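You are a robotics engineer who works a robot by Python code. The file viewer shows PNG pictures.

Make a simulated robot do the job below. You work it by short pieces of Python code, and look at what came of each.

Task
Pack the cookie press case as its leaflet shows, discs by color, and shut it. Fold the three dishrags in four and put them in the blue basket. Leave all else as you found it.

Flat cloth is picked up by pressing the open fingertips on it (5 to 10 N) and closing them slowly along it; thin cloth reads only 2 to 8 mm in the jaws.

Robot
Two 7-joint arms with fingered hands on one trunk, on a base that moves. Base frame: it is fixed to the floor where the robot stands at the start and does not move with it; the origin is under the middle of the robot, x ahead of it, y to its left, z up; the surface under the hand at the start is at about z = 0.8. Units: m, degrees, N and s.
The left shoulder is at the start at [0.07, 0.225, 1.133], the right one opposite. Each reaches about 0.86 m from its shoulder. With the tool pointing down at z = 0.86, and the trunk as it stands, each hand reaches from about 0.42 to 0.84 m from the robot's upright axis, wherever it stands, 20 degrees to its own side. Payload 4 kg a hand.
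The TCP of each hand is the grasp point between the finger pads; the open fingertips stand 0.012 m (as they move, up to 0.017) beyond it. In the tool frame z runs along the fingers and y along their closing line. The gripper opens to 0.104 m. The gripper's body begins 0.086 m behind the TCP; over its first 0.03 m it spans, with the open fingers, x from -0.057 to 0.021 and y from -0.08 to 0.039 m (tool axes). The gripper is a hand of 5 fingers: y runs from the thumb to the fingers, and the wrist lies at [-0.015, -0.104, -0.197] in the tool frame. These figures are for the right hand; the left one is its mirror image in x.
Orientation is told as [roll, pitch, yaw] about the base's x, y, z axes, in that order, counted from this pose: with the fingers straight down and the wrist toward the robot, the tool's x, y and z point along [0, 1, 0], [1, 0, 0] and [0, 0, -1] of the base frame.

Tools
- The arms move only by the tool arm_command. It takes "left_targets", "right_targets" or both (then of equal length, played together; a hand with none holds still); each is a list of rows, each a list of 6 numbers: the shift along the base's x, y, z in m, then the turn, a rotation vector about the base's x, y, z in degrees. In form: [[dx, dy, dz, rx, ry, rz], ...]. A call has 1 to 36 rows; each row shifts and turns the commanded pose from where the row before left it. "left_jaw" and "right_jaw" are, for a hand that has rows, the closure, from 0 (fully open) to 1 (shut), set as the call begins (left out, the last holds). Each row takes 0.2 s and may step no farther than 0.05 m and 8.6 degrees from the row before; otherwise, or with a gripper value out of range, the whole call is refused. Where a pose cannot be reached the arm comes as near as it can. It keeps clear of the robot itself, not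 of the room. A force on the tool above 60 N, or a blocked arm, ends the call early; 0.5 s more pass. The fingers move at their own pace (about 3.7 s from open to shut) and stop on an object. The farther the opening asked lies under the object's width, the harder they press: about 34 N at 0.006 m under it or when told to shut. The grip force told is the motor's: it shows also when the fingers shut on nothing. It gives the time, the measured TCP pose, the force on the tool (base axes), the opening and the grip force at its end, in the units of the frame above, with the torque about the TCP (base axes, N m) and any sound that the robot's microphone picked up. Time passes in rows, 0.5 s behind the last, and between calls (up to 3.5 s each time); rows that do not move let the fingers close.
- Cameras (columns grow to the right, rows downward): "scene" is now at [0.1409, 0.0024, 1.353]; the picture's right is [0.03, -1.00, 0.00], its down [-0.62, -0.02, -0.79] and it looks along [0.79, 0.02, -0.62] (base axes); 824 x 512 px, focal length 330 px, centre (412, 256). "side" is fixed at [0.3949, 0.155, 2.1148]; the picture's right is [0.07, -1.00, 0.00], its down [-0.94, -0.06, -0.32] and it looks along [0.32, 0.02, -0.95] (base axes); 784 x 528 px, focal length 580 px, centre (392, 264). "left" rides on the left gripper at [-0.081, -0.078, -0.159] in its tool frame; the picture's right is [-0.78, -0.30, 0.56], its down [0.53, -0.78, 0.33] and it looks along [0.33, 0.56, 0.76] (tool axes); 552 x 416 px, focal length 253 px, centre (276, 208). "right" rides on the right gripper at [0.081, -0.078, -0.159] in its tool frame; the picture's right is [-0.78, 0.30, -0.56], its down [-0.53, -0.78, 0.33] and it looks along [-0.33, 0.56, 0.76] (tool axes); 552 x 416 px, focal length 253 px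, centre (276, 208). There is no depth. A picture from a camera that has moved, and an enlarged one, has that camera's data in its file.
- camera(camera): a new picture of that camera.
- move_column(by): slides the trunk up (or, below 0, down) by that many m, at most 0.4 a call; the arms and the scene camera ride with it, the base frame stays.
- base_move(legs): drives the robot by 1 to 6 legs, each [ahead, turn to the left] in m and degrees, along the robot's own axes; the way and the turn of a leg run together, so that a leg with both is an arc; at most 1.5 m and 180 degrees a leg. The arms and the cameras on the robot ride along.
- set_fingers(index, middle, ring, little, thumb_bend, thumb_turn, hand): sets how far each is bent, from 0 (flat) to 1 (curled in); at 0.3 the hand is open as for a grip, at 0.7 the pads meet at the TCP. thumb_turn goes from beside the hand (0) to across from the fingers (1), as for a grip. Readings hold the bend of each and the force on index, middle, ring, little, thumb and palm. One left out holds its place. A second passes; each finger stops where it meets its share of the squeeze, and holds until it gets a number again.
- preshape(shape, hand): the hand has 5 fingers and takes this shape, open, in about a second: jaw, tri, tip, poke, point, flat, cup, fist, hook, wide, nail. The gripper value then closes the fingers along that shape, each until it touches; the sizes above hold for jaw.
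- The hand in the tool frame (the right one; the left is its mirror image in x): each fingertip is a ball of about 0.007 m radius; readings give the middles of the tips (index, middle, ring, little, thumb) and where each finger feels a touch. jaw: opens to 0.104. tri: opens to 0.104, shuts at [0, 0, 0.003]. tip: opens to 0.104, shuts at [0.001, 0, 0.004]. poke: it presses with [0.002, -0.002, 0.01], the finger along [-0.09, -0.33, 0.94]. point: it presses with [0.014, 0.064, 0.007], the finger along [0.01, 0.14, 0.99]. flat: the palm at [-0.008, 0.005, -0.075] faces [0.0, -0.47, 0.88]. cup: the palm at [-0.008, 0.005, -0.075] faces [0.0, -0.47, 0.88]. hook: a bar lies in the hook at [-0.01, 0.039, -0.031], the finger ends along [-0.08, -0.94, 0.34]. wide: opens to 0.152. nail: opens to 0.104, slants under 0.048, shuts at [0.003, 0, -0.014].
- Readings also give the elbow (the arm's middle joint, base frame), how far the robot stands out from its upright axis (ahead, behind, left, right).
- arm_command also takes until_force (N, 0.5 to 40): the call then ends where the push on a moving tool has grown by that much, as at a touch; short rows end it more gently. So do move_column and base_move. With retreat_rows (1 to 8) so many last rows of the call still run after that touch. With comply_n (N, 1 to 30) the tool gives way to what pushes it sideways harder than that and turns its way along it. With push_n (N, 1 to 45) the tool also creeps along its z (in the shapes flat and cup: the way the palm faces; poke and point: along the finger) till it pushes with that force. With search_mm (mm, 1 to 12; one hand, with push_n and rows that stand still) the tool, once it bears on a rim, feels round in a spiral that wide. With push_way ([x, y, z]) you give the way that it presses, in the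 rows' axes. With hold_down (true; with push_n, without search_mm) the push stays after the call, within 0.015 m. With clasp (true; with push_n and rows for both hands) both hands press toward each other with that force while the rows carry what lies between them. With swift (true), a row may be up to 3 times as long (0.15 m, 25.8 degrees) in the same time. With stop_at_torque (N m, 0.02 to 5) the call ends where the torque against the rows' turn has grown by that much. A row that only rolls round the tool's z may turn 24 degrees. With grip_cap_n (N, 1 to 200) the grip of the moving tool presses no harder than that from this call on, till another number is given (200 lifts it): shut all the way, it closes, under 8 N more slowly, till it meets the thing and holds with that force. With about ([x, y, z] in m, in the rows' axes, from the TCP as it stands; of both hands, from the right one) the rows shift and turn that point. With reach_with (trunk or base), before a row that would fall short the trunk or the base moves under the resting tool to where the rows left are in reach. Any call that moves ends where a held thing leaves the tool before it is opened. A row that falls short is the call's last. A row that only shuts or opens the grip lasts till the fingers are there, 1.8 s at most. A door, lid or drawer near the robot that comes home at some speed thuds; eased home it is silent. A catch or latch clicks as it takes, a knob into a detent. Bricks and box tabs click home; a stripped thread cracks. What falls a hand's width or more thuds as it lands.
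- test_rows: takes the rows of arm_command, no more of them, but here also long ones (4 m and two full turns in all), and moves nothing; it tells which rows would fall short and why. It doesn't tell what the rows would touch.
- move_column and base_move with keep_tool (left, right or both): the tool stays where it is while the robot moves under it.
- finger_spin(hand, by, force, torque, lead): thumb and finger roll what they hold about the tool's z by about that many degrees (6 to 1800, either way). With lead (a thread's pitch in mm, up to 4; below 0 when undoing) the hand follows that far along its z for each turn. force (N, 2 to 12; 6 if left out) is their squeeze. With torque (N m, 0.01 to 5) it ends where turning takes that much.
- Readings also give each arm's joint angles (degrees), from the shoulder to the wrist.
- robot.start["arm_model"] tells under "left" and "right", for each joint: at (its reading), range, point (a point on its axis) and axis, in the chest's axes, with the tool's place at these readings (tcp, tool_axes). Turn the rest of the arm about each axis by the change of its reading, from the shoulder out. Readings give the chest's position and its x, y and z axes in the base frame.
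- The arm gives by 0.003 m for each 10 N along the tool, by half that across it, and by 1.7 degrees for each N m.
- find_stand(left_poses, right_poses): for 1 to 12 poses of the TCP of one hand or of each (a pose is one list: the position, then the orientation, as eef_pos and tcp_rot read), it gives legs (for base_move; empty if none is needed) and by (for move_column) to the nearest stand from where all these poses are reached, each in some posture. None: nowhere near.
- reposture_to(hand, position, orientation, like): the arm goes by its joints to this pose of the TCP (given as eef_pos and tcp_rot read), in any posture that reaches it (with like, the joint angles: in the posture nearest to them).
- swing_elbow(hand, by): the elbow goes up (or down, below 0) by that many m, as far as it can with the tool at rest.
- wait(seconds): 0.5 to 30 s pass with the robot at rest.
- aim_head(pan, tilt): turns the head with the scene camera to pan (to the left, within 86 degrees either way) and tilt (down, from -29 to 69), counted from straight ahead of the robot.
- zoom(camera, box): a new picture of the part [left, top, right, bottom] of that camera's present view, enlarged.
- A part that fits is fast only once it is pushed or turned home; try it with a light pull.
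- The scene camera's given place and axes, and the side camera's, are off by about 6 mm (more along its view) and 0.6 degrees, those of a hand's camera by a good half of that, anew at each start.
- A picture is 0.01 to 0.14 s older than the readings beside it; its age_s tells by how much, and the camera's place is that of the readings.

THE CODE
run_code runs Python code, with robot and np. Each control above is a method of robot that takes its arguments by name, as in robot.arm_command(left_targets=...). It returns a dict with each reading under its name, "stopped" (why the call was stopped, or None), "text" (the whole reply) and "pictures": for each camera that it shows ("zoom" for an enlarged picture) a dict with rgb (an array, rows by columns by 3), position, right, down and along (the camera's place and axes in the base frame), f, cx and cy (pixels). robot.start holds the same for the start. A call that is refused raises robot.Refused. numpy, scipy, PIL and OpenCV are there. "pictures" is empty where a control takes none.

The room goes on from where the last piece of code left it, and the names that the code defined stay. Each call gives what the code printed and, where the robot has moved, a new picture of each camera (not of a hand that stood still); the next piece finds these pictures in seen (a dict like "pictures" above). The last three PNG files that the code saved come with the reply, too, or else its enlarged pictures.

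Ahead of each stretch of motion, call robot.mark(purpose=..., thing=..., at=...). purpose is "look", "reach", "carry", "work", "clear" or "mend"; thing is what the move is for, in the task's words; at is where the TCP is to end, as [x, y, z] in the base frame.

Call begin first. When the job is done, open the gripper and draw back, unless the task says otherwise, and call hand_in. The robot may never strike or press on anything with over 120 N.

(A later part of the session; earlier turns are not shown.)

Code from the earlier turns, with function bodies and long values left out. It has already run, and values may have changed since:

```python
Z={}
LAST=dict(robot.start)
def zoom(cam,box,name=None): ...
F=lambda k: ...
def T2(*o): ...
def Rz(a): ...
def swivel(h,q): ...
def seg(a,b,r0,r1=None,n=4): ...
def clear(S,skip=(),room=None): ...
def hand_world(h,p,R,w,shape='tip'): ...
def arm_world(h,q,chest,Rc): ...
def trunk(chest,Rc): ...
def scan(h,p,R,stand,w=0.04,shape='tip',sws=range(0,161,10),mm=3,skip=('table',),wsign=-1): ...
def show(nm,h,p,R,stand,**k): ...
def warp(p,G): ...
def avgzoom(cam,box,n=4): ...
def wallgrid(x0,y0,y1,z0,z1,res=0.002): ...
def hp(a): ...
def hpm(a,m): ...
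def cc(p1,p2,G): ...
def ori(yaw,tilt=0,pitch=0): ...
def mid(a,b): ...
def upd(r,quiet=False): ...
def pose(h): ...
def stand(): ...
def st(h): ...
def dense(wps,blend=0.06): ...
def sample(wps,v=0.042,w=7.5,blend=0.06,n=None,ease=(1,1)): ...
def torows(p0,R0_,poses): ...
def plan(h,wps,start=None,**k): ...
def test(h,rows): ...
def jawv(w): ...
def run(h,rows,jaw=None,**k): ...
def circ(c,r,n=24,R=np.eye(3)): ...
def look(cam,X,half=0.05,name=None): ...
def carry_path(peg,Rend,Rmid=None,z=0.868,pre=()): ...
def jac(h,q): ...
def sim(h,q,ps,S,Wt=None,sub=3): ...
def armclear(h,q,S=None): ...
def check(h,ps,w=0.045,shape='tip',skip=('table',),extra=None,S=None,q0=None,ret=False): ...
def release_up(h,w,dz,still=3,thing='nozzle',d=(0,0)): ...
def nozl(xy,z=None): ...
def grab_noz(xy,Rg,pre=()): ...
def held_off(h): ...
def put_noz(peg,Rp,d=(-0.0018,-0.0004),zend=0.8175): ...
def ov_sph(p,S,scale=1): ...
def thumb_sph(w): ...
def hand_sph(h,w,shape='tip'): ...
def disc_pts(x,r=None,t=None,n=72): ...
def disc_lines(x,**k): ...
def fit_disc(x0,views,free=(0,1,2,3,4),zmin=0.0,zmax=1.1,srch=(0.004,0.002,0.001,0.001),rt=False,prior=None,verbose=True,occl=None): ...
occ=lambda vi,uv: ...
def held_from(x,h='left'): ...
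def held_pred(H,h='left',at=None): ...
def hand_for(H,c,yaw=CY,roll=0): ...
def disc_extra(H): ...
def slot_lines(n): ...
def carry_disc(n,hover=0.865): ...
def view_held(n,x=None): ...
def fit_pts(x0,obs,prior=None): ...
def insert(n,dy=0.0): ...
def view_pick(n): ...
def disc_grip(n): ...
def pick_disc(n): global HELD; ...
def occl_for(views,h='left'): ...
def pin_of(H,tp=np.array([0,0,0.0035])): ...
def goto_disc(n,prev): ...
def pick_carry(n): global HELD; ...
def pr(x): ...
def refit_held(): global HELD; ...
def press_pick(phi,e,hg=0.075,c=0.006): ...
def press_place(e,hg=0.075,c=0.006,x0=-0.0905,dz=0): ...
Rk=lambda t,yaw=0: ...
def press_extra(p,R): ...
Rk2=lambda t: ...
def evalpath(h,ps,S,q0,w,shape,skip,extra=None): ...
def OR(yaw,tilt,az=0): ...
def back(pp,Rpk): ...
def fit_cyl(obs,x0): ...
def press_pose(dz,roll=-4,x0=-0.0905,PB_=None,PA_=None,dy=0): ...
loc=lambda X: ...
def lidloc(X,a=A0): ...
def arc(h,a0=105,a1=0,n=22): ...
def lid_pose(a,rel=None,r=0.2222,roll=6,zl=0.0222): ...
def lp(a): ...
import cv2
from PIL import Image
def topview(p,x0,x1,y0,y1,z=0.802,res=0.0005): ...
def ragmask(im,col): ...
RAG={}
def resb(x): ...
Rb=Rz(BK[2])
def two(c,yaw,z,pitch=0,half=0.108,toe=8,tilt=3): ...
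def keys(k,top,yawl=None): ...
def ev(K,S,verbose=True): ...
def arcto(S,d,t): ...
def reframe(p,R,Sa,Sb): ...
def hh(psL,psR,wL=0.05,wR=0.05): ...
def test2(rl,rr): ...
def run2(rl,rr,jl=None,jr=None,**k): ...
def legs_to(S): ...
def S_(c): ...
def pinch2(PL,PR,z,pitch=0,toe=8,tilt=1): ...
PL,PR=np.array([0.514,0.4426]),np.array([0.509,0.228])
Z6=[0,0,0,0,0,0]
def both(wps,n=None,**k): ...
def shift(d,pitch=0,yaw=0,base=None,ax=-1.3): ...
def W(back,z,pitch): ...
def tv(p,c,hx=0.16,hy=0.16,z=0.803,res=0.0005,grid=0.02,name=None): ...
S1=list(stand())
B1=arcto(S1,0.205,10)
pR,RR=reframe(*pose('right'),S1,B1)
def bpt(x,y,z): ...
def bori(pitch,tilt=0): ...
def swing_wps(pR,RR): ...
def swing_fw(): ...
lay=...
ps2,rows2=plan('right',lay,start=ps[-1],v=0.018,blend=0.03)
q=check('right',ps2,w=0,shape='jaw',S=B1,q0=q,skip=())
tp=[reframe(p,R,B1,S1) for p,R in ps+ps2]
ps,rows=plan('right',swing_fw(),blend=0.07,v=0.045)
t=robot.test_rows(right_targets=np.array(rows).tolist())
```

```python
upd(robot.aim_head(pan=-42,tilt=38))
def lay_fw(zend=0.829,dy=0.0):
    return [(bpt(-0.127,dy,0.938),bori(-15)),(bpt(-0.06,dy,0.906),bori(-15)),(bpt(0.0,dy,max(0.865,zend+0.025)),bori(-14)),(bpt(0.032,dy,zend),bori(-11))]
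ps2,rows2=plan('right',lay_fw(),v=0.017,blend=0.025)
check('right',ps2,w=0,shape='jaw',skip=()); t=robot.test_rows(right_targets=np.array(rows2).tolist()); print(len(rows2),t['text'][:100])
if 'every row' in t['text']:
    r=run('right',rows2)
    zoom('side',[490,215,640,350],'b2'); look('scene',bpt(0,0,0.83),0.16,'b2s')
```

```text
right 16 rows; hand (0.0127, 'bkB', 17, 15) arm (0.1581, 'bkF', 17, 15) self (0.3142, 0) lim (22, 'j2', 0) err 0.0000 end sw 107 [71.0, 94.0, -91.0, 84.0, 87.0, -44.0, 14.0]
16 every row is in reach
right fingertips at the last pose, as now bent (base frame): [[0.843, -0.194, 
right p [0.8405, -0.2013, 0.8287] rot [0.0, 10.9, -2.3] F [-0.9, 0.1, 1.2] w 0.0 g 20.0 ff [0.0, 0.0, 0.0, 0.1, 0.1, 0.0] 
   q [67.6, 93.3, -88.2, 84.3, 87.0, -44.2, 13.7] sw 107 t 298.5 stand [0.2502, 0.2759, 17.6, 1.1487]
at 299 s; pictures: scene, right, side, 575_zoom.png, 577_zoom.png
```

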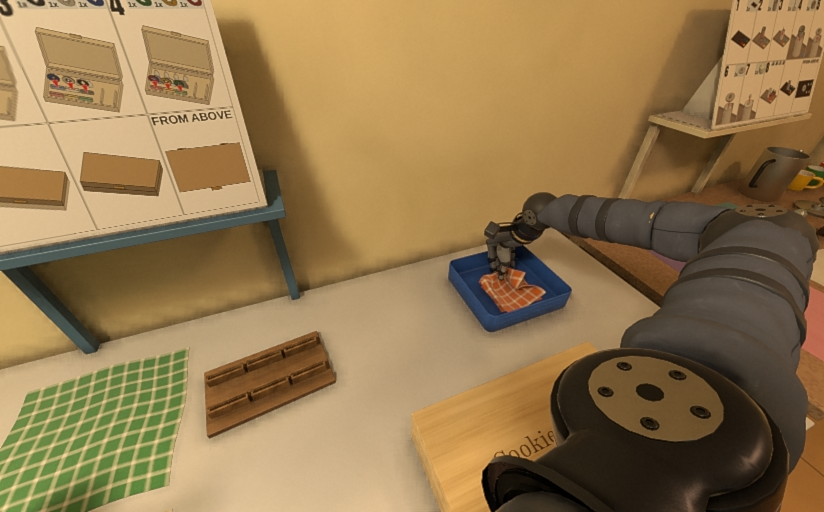

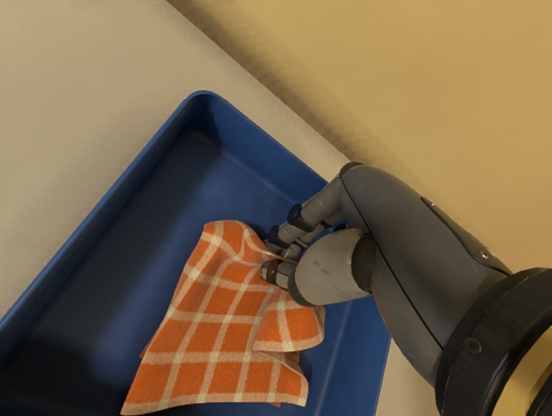

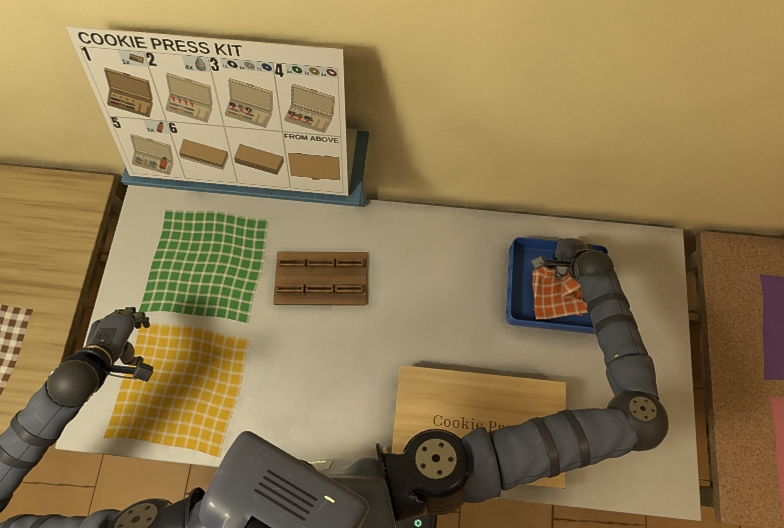

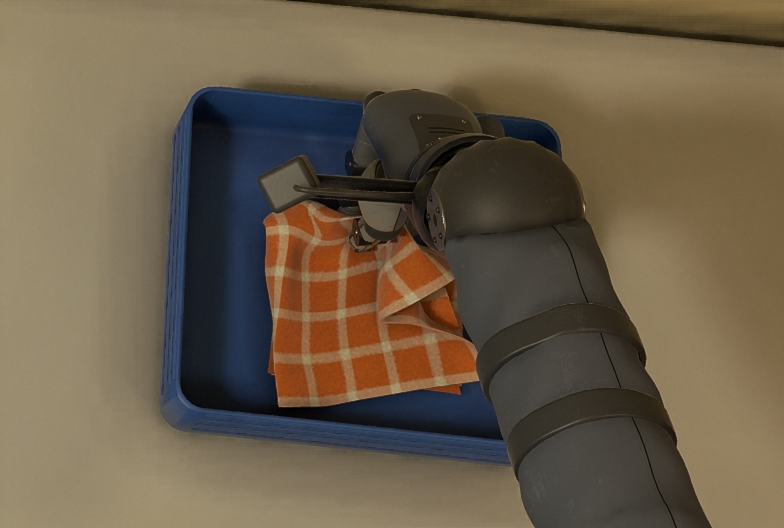

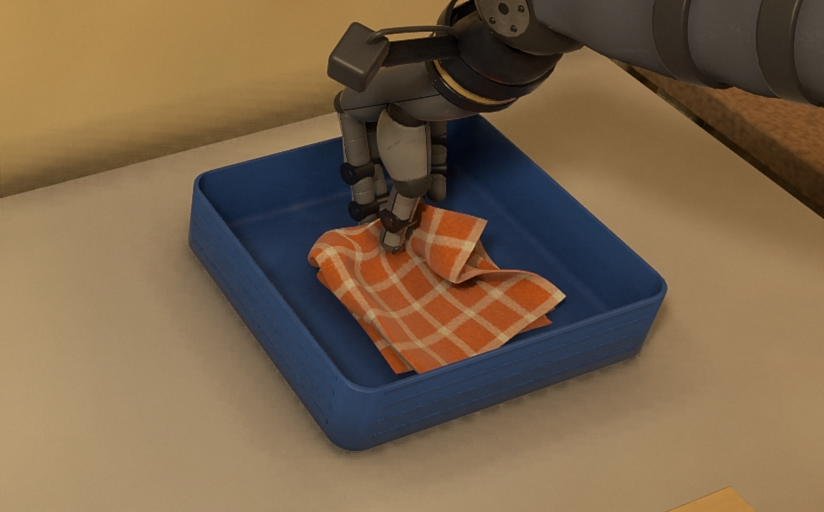

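```python
robot.mark(purpose="clear",thing="orange dishrag",at=[float(x) for x in bpt(0.036,0,0.835)])
p,R=pose('right')
ps=[(p+Rb@np.array(d),R) for d in ([0.0007,0,0.001],[0.0015,0,0.002],[0.0025,0,0.003],[0.0035,0,0.004])]
print(clear(hand_world('right',ps[-1][0],R,0.022,'jaw'),skip=('table',)))
r=run('right',torows(p,R,ps),jaw=jawv(0.022))
zoom('side',[490,215,640,350],'b2'); look('scene',bpt(0,0,0.83),0.13,'b2s')
```

```text
(0.0048, 'bkB', 10)
right p [0.8443, -0.2013, 0.8327] rot [-0.1, 10.9, -2.4] F [-1.6, -0.1, -0.7] w 0.0221 g 0.0 ff [0.0, 0.0, 0.0, 0.0, 0.0, 0.0] 
   q [67.9, 92.9, -87.6, 83.8, 87.0, -45.0, 13.4] sw 106 t 299.9 stand [0.2502, 0.276, 17.6, 1.1487]
at 300 s; pictures: scene, right, side, 580_zoom.png, 582_zoom.png
```

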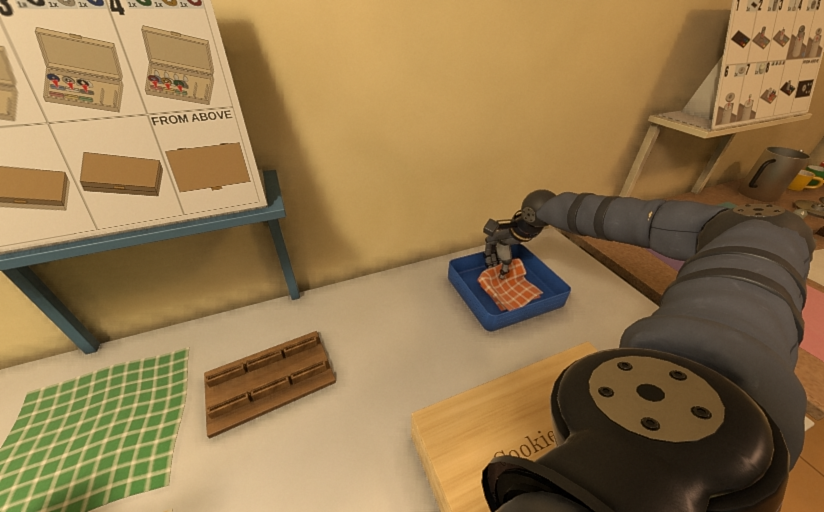

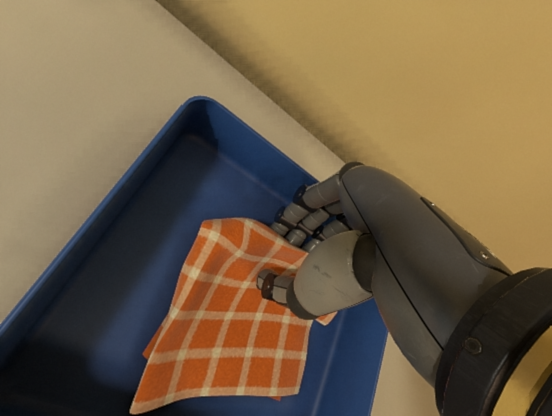

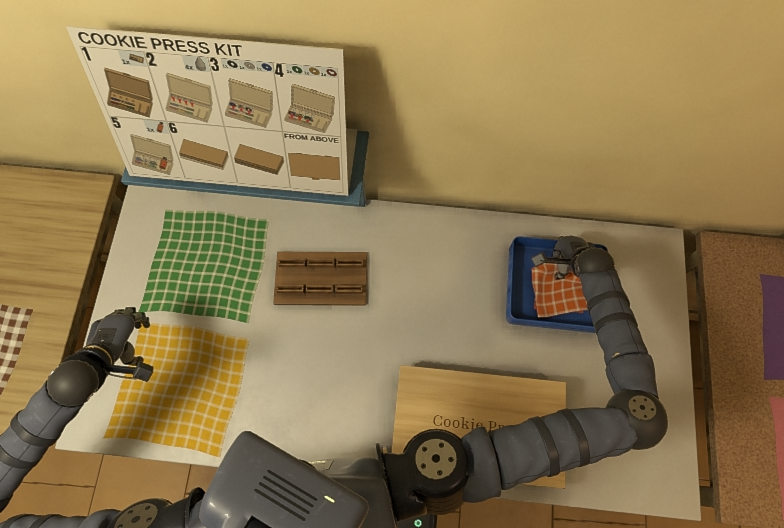

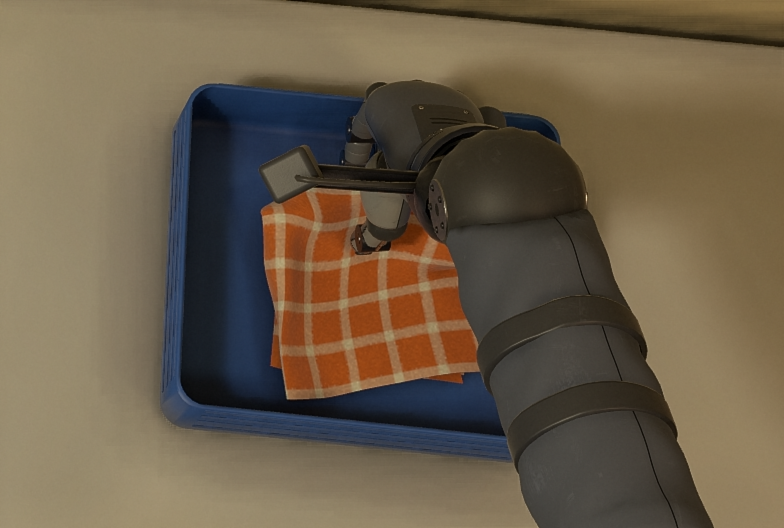

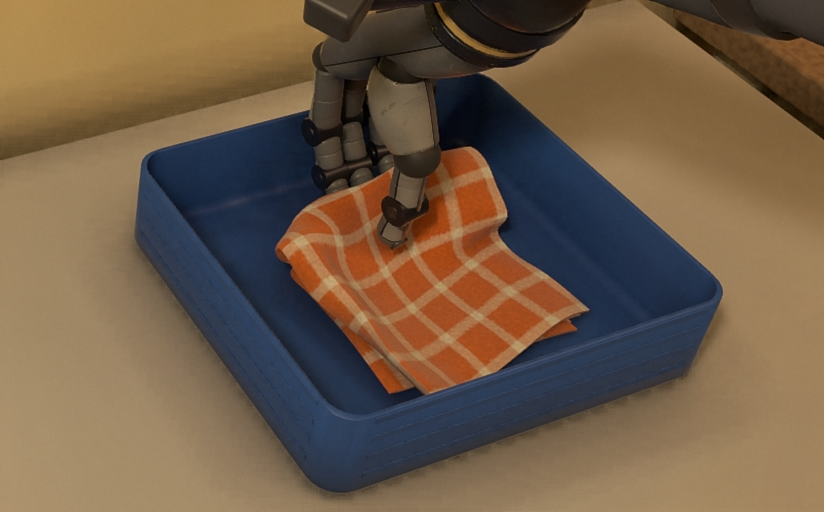

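```python
p,R=pose('right')
ps=[(p+Rb@np.array(d),bori(pt)) for d,pt in (([-0.001,0,0.006],-9),([-0.002,0,0.015],-7),([-0.003,0,0.027],-5),([-0.003,0,0.043],-3),([-0.004,0.002,0.063],-1),([-0.008,0.008,0.083],0),([-0.012,0.015,0.095],0))]
print([round(clear(hand_world('right',a,b,min(0.055,0.022+0.0056*(i+1)),'jaw'),skip=('table',))[0],4) for i,(a,b) in enumerate(ps)])
r=run('right',torows(p,R,ps),jaw=jawv(0.055))
zoom('side',[490,215,640,350],'b2'); look('scene',bpt(0,0,0.83),0.13,'b2s')
```

```text
[0.008, 0.0158, 0.0237, 0.0318, 0.0432, 0.0607, 0.0731]
right p [0.8333, -0.1866, 0.9287] rot [-0.1, 0.0, -2.4] F [0.2, 1.8, -0.7] w 0.0541 g 0.1 ff [0.1, 0.1, 0.0, 0.0, 0.0, 0.1] 
   q [75.1, 104.2, -82.8, 99.6, 79.7, -46.9, 20.9] sw 98 t 301.8 stand [0.2501, 0.276, 17.6, 1.1487]
at 302 s; pictures: scene, right, side, 585_zoom.png, 587_zoom.png
```

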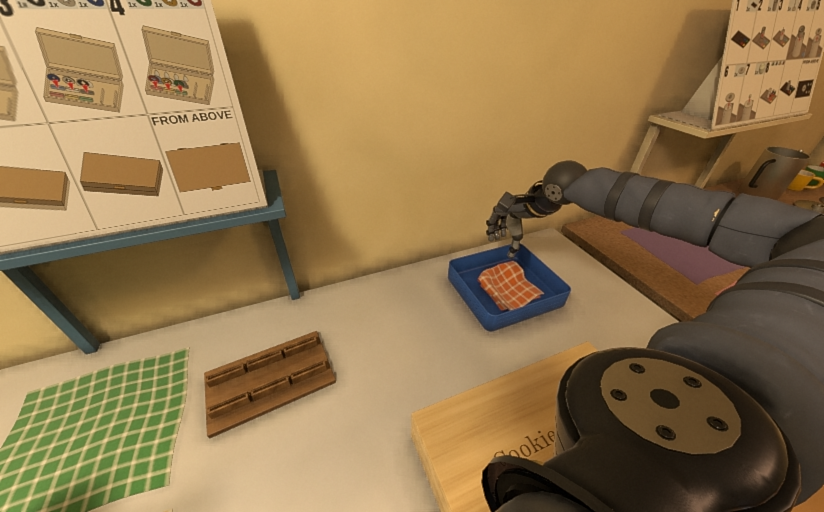

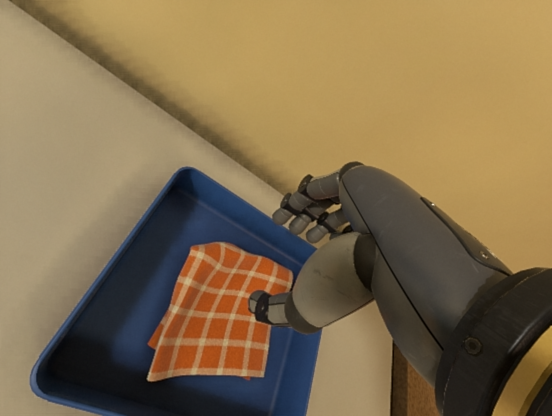

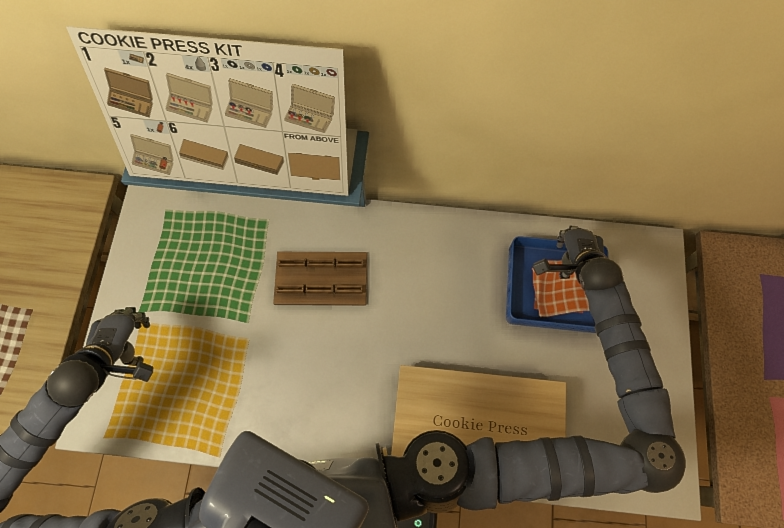

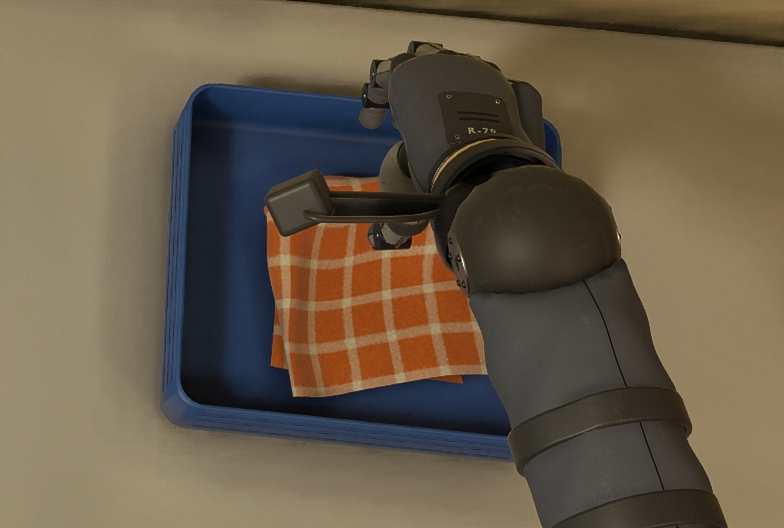

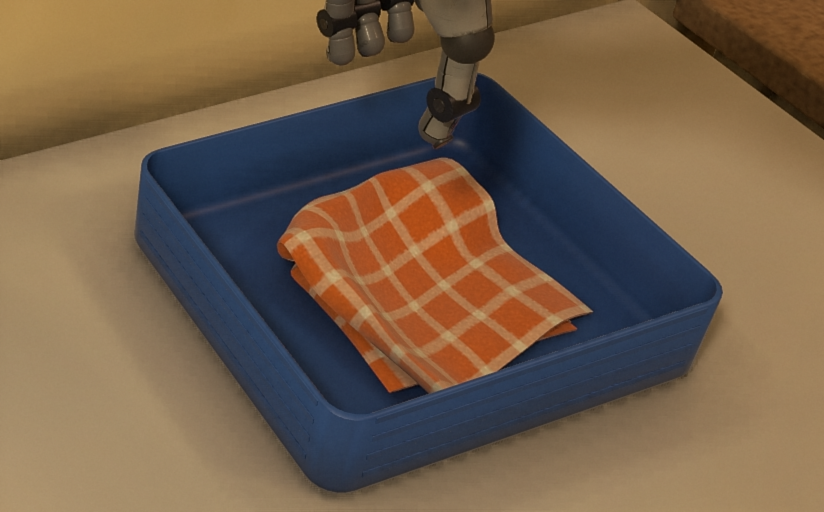

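```python
look('right',bpt(0,0,0.82),0.11,'b2r')
def bl(X): return np.append((Rb.T@(np.array(X)-bpt(0,0,0)))[:2],X[2]).round(4)
Z['hright']=dict(seen['right']); Z['hright']['cam']='right'
print('top near-left',bl(T2(('hright',147,381),('b2',294,396))[0]))
print('bottom near-left',bl(T2(('hright',147,345),('b2',271,366))[0]))
print('bottom near-right',bl(T2(('hright',249,380),('b2',463,382))[0]))
a=tv(F('b2r'),(0.81,-0.2),0.12,0.13,z=0.812,name='m.png')
```

```text
top near-left [-0.0795  0.0378  0.8294]
bottom near-left [-0.0576  0.0477  0.8106]
bottom near-right [-0.0543 -0.066   0.8063]
top-left 0.93 -0.07 res 0.0005
at 302 s; pictures: m.png
```

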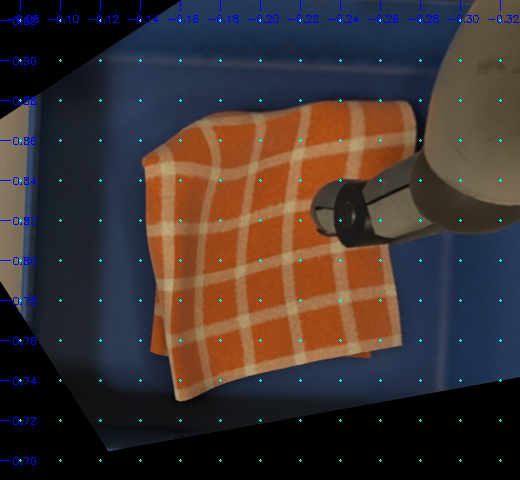

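```python
def outline(name,col,c,z=0.802):
    im,G=topview(F(name),c[0]-0.17,c[0]+0.17,c[1]-0.17,c[1]+0.17,z)
    im=np.asarray(im).astype(np.uint8); hsv=cv2.cvtColor(im,cv2.COLOR_RGB2HSV)
    return im,G
zoom('side',[130,200,280,335],'gr1'); zoom('side',[95,310,260,470],'ye1')
a=tv(F('gr1'),(0.81,0.63),0.16,0.16,z=0.802); b=tv(F('ye0'),(0.52,0.64),0.16,0.16,z=0.802)
Image.fromarray(np.hstack([a,b])).save('m.png')
```

```text
top-left 0.97 0.79 res 0.0005
top-left 0.68 0.8 res 0.0005
Traceback (most recent call last):
  File "code139", line 7, in <module>
    Image.fromarray(np.hstack([a,b])).save('m.png')
                    ~~~~~~~~~^^^^^^^
ValueError: all the input array dimensions except for the concatenation axis must match exactly, but along dimension 0, the array at index 0 has size 641 and the array at index 1 has size 640
at 302 s; pictures: 591_zoom.png, 592_zoom.png
```

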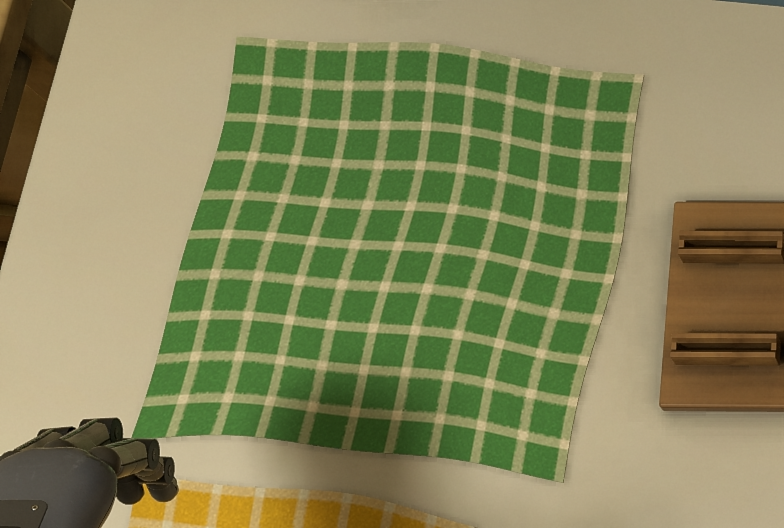

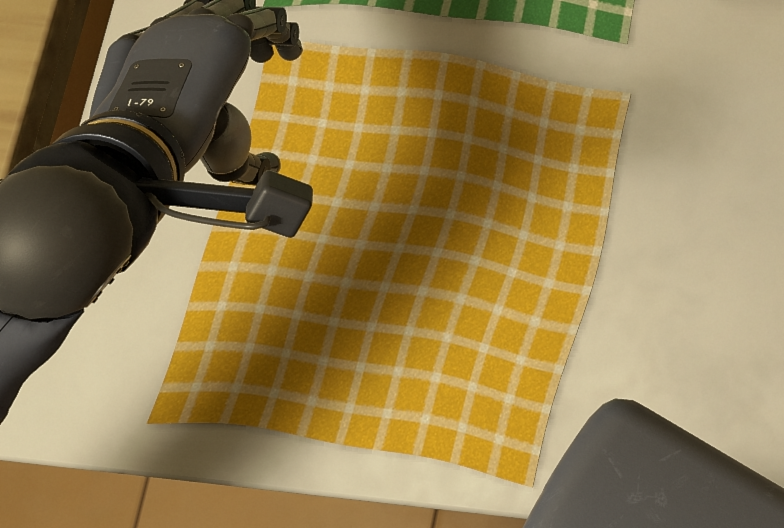

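```python
def rigid(A,B):
    a,b=A[:,:2].mean(0),B[:,:2].mean(0); H=(A[:,:2]-a).T@(B[:,:2]-b); th=np.arctan2(H[0,1]-H[1,0],H[0,0]+H[1,1])
    Rm=np.array([[np.cos(th),-np.sin(th)],[np.sin(th),np.cos(th)]]); return (lambda X: Rm@(np.array(X)-a)+b),np.degrees(th)
fg,thg=rigid(RAG['or'],RAG['gr']); off=np.array([0.005,0])
GL,GR=fg(PL+off),fg(PR+off); print(GL,GR,thg)
t=pinch2(GL,GR,0.819); th_=pinch2(GL,GR,0.87)
psR,rowsR=plan('right',[(np.array([0.77,0.10,0.935]),ori(5)),(np.array([0.79,0.47,0.915]),ori(6)),th_['right'],t['right']],blend=0.08,v=0.046)
n=len(psR)
psL,_=plan('left',[(np.array([0.77,0.745,0.915]),ori(-8)),th_['left'],t['left']],blend=0.06,n=12); psL=[pose('left')]*(n-12)+psL; rowsL=torows(*pose('left'),psL)
print(n,np.linalg.norm(np.array(rowsL)[:,:3],axis=1).max())
qL=check('left',psL,w=0.055,shape='jaw'); qR=check('right',psR,w=0.055,shape='jaw'); print(hh(psL,psR)); test2(rowsL,rowsR)
def fold_wps(B,ax,fwd,back=0.14):
    z0=B['left'][0][2]; dv=Rz(ax)@np.array([1.,0,0])
    W=lambda f,z,pt: shift(dv*f+[0,0,z-z0],pt,base=B,ax=ax)
    up=[W(0,0.90,0),W(fwd,0.945,6)]
    dn=[W(fwd-0.012,0.926,14),W(fwd-0.06,0.894,22),W(fwd-0.11,0.852,24),W(fwd-back,0.824,24)]
    return up,dn
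up,dn=fold_wps(pinch2(GL,GR,0.8135),-2.4,0.02)
for h,q in (('left',qL),('right',qR)):
    ps_,_=plan(h,[w[h] for w in up+dn],start=t[h],v=0.02); q=check(h,ps_,w=0,shape='jaw',q0=q)
p2=[(np.array([0.71,0.58,0.895]),ori(45)),(np.array([0.738,0.625,0.868]),ori(84)),(np.array([0.74,0.63,0.815]),ori(90)),(np.array([0.74,0.63,0.965]),ori(90))]
ps_,_=plan('right',p2,start=dn[-1]['right']); q=check('right',ps_,w=0.06,shape='jaw',q0=q)
```

```text
[0.821  0.7322] [0.8124 0.5177] -0.9670154564786478
19 0.03178688245775919
left 19 rows; hand (0.0902, 'shelf', 46, 15) arm (0.1164, 'shelf', 17, 16) self (0.1935, 0) lim (9, 'j4', 6) err 0.0000 end sw 58 [53.0, 36.0, -46.0, 67.0, 63.0, -60.0, -11.0]
right 19 rows; hand (0.0143, 'rack', 21, 18) arm (0.1157, 'shelf', 10, 15) self (0.2123, 9) lim (10, 'j4', 7) err 0.0000 end sw 80 [73.0, 3.0, -89.0, 73.0, 36.0, -81.0, 88.0]
(0.0299, 18, 49, 49)
test2: every row is in reach
left fingertips at the last pose, as now bent (base frame): [[0.854, 0.721, 0.815], [0.856, 0.738, 0.815], [0.86, 0.753, 0.818], [0.865, 0.769, 0.83], [0.785, 0.739, 0.816]]
right fingertips at the last pose, as now bent (base frame): [[0.845, 0.528, 0.815], [0.848, 0.511, 0.814], [0.849, 0.494, 0.818], [0.853, 0.479, 0.83], [0.776, 0.515, 0.815]]
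left 18 rows; hand (0.0464, 'shelf', 38, 6) arm (0.1076, 'leaf', 17, 4) self (0.2658, 0) lim (41, 'j4', 17) err 0.0000 end sw 77 [17.0, 63.0, -32.0, 103.0, 62.0, -24.0, -3.0]
right 18 rows; hand (0.0153, 'rack', 21, 0) arm (0.1111, 'shelf', 17, 4) self (0.1512, 17) lim (8, 'j6', 17) err 0.0000 end sw 85 [70.0, -6.0, -105.0, 92.0, 15.0, -107.0, 111.0]
right 18 rows; hand (0.0409, 'rack', 21, 0) arm (0.0692, 'shelf', 17, 14) self (0.1554, 0) lim (10, 'j6', 0) err 0.0000 end sw 80 [86.0, -5.0, -81.0, 59.0, 89.0, -60.0, -11.0]
at 302 s; pictures: scene, side
```

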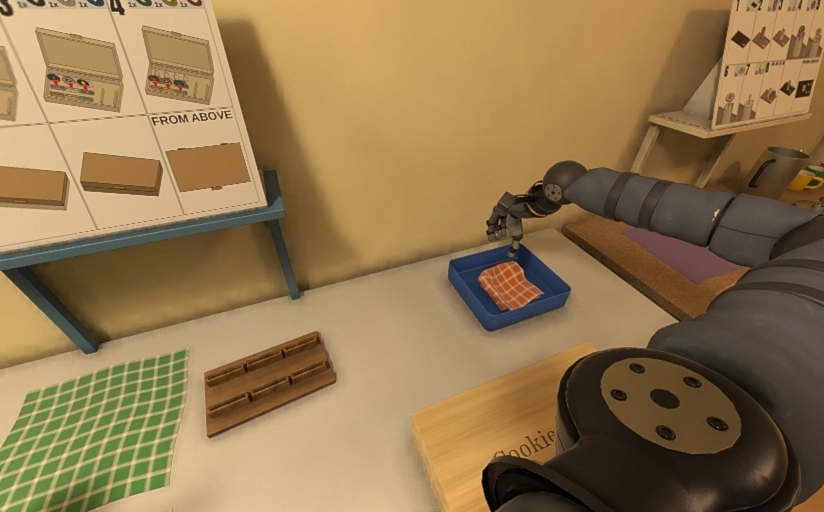

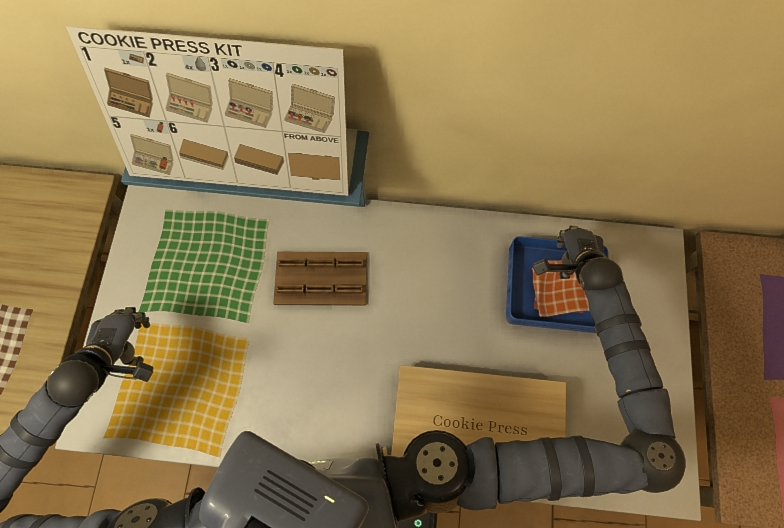

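```python
robot.mark(purpose="reach",thing="green dishrag",at=[0.817,0.625,0.815])
upd(robot.aim_head(pan=18,tilt=42))
r=run2(rowsL,rowsR)
for h in ('left','right'):
    p,R=pose(h); print(h,[(p+R@np.array(x)).round(4).tolist() for x in LAST[h+'_fingertips']])
```

```text
left p [0.8215, 0.7328, 0.819] rot [-1.2, -0.1, -10.1] F [0.0, -0.2, 3.5] w 0.0547 g 0.1 ff [0.0, 0.0, 0.0, 0.1, 0.0, 0.0] 
   q [52.8, 36.3, -44.8, 67.7, 62.9, -59.8, -11.1] sw 57 t 307.8 stand [0.2504, 0.2763, 17.6, 1.1492]
right p [0.8118, 0.5185, 0.818] rot [0.9, 0.0, 5.8] F [0.6, 0.0, -0.2] w 0.0541 g 0.0 ff [0.0, 0.0, 0.0, 0.0, 0.0, 0.1] 
   q [72.9, 2.3, -90.1, 72.9, 36.7, -80.5, 88.4] sw 81 t 307.8 stand [0.2504, 0.2763, 17.6, 1.1492]
left [[0.8546, 0.7207, 0.8148], [0.8568, 0.7381, 0.8152], [0.8606, 0.7531, 0.8188], [0.8658, 0.7693, 0.8307], [0.786, 0.7394, 0.8155]]
right [[0.8452, 0.5279, 0.8136], [0.8475, 0.5114, 0.8137], [0.8497, 0.4939, 0.8173], [0.8526, 0.4791, 0.8297], [0.7762, 0.5148, 0.8148]]
at 308 s; pictures: scene, right, left, side
```

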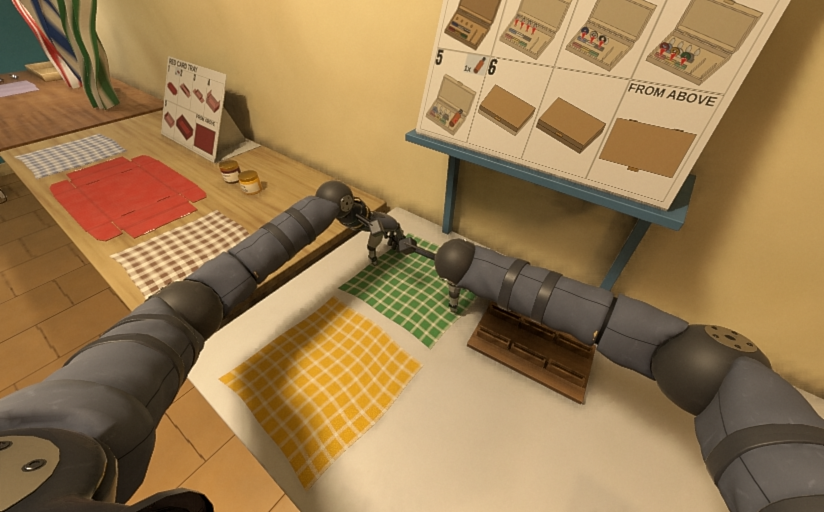

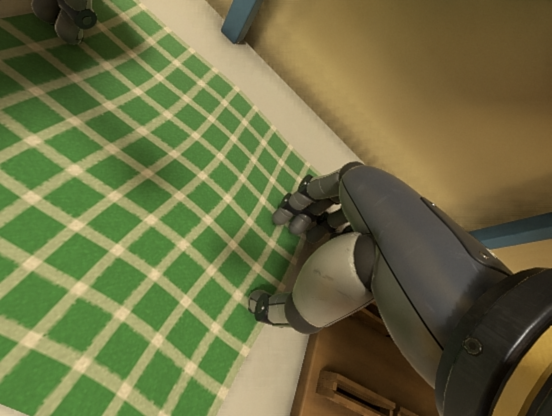

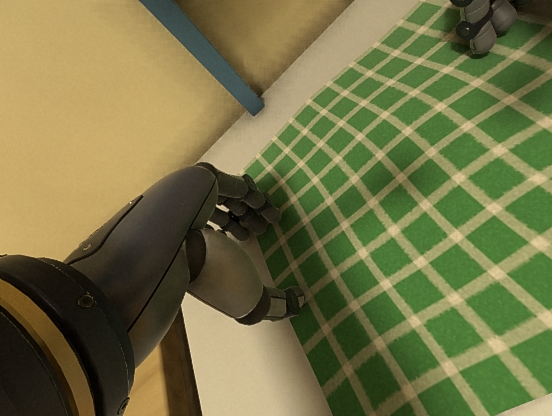

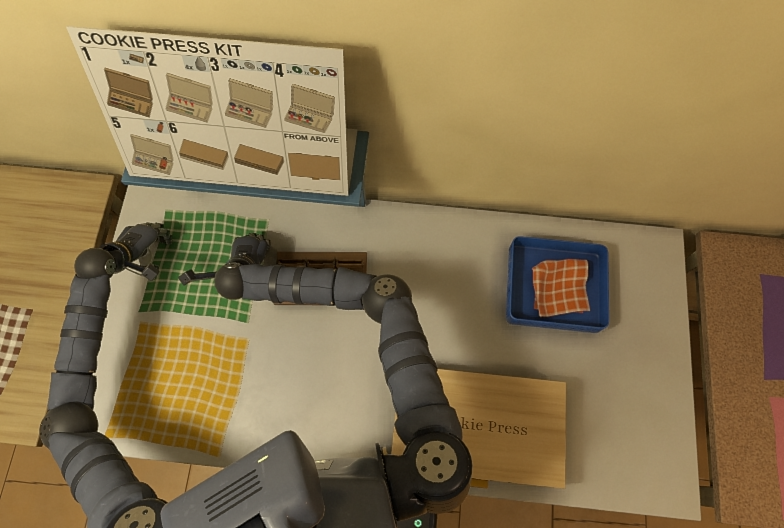

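```python
robot.mark(purpose="work",thing="green dishrag",at=[0.817,0.625,0.813])
r=run2([[0,0,-0.003,0,0,0]]+[Z6]*4,[[0,0,-0.002,0,0,0]]+[Z6]*4,push_n=8)
ok=all(r[h+'_eef_pos'][2]<0.8135 and r[h+'_force'][2]>5.5 for h in ('left','right')); print(ok)
if ok:
    r=run2([Z6]*3,[Z6]*3,jl=1.0,jr=1.0,push_n=8,grip_cap_n=20)
    for h in ('left','right'): print(LAST[h+'_fingertips'])
    zoom('left',[190,170,370,340],'zl'); zoom('right',[182,170,362,340],'zr')
```

```text
left p [0.8214, 0.7318, 0.8126] rot [-1.0, -0.4, -10.0] F [0.8, 2.1, 5.9] w 0.0554 g 0.0 ff [0.0, 0.0, 0.1, 0.0, 0.0, 0.0] 
   q [52.2, 35.8, -44.8, 67.0, 62.6, -58.7, -11.5] sw 57 t 309.3 stand [0.2486, 0.2753, 17.6, 1.1492]
right p [0.812, 0.5187, 0.8125] rot [1.0, -0.4, 5.8] F [0.2, 0.5, 7.7] w 0.0554 g 0.1 ff [0.1, 0.1, 0.1, 0.0, 0.0, 0.1] 
   q [72.2, 2.0, -90.4, 72.1, 35.7, -79.7, 88.5] sw 80 t 309.3 stand [0.2486, 0.2753, 17.6, 1.1492]
True
left p [0.8215, 0.7298, 0.815] rot [-1.2, -0.6, -10.1] F [-2.2, -1.0, 8.6] w 0.0 g 20.2 ff [0.1, 0.1, 0.1, 0.0, 0.1, 0.0] 
   q [52.2, 35.9, -44.7, 67.3, 62.7, -58.7, -11.4] sw 57 t 312.8 stand [0.248, 0.2748, 17.6, 1.1491]
right p [0.8113, 0.5198, 0.8127] rot [1.2, -0.3, 5.8] F [-1.5, 2.3, 7.8] w 0.0 g 20.7 ff [0.0, 0.1, 0.1, 0.0, 0.0, 0.0] 
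   q [72.1, 1.9, -90.2, 71.8, 35.8, -79.5, 88.4] sw 80 t 312.8 stand [0.248, 0.2748, 17.6, 1.1491]
[[-0.006, -0.0001, 0.0033], [0.0092, 0.0018, 0.0038], [0.0268, 0.0006, 0.0004], [0.0426, 0.0016, -0.0135], [0.0015, -0.0116, 0.0015]]
[[0.0041, 0.0007, 0.0028], [-0.012, 0.0055, 0.0039], [-0.0285, -0.0002, 0.0006], [-0.0437, 0.0018, -0.0128], [0.0, -0.0134, 0.0033]]
at 313 s; pictures: scene, right, left, side, 600_zoom.png, 601_zoom.png
```

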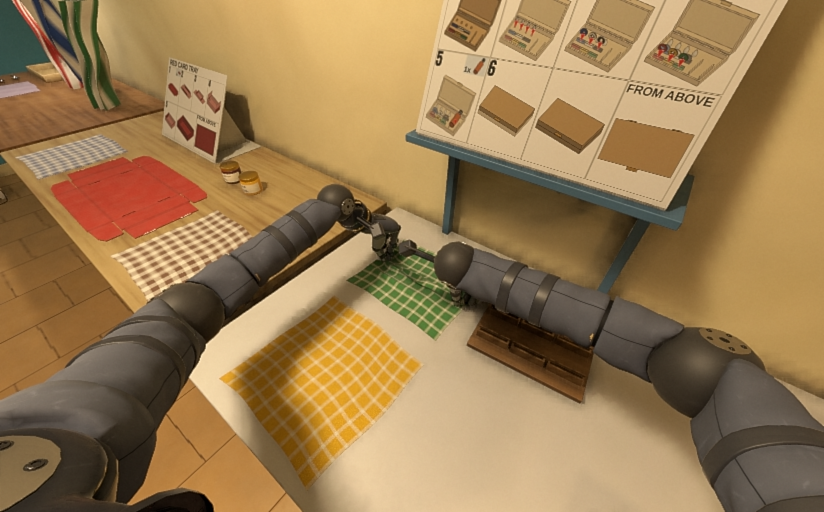

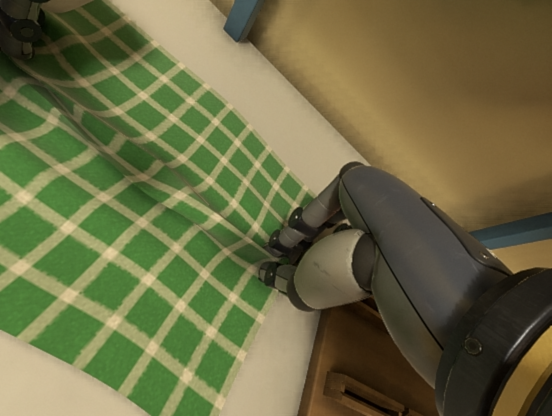

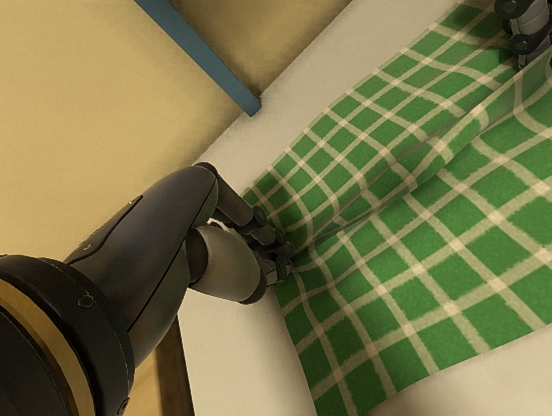

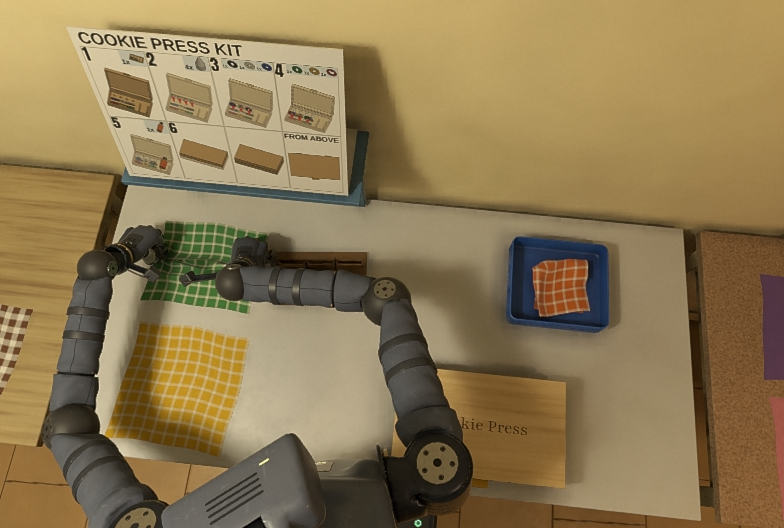

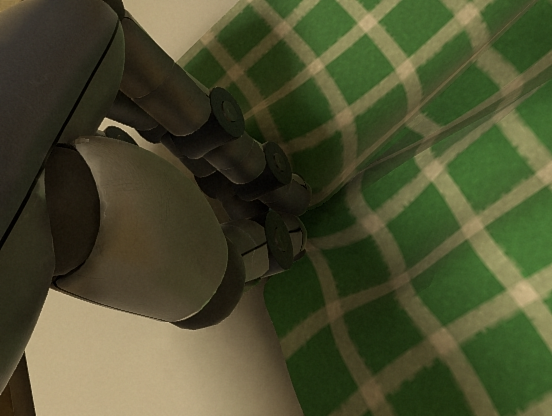

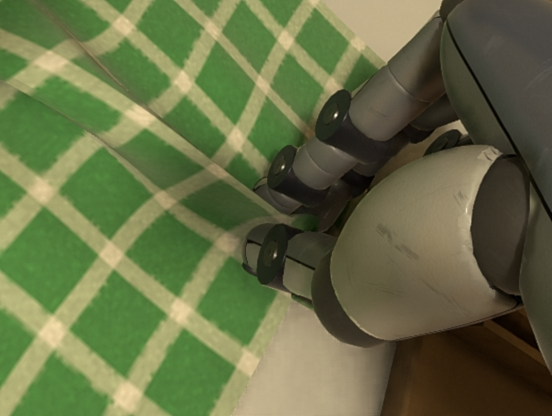

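```python
zoom('right',[0,0,130,120],'a'); zoom('left',[250,215,340,290],'c'); zoom('scene',[340,205,480,345],'b')
```

```text
at 313 s; pictures: 603_zoom.png, 604_zoom.png, 605_zoom.png
```

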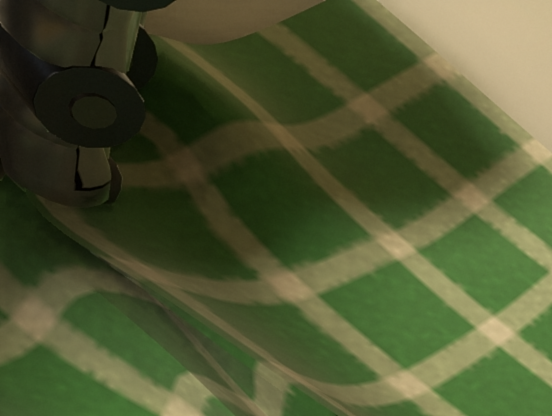

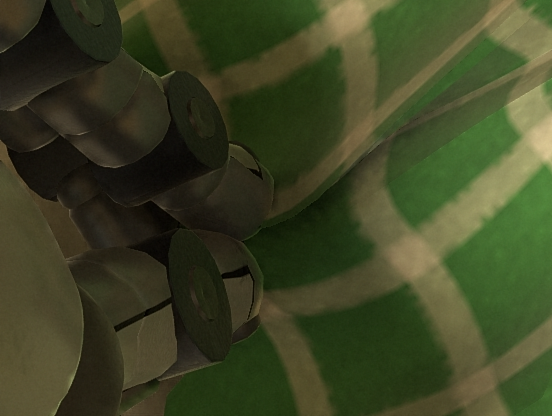

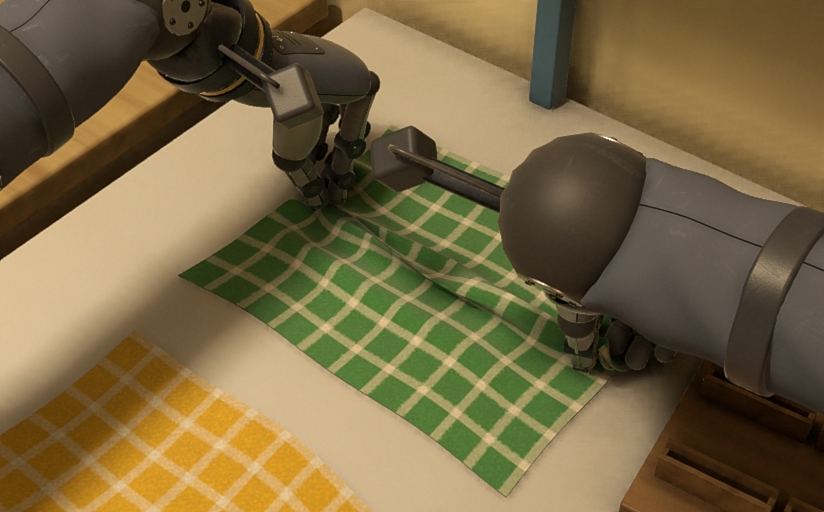

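```python
rw=[[0,0,d,0,0,0] for d in (0.006,0.012,0.011)]
r=run2(rw,rw)
zoom('left',[190,170,370,340],'zl'); zoom('scene',[340,205,480,345],'b')
```

```text
left p [0.8211, 0.7324, 0.8378] rot [-1.2, -0.1, -10.1] F [-0.9, 0.5, -1.5] w 0.0 g 20.4 ff [0.0, 0.0, 0.0, 0.0, 0.0, 0.0] 
   q [54.0, 36.8, -44.2, 69.4, 62.8, -62.0, -10.0] sw 57 t 313.9 stand [0.2502, 0.2763, 17.6, 1.149]
right p [0.8119, 0.5187, 0.8352] rot [1.0, -0.1, 5.8] F [0.4, 1.8, -0.8] w 0.0 g 19.7 ff [0.0, 0.0, 0.0, 0.0, 0.0, 0.1] 
   q [73.8, 2.7, -88.4, 74.3, 37.1, -82.3, 87.5] sw 80 t 313.9 stand [0.2502, 0.2763, 17.6, 1.149]
at 314 s; pictures: scene, right, left, side, 607_zoom.png, 608_zoom.png
```

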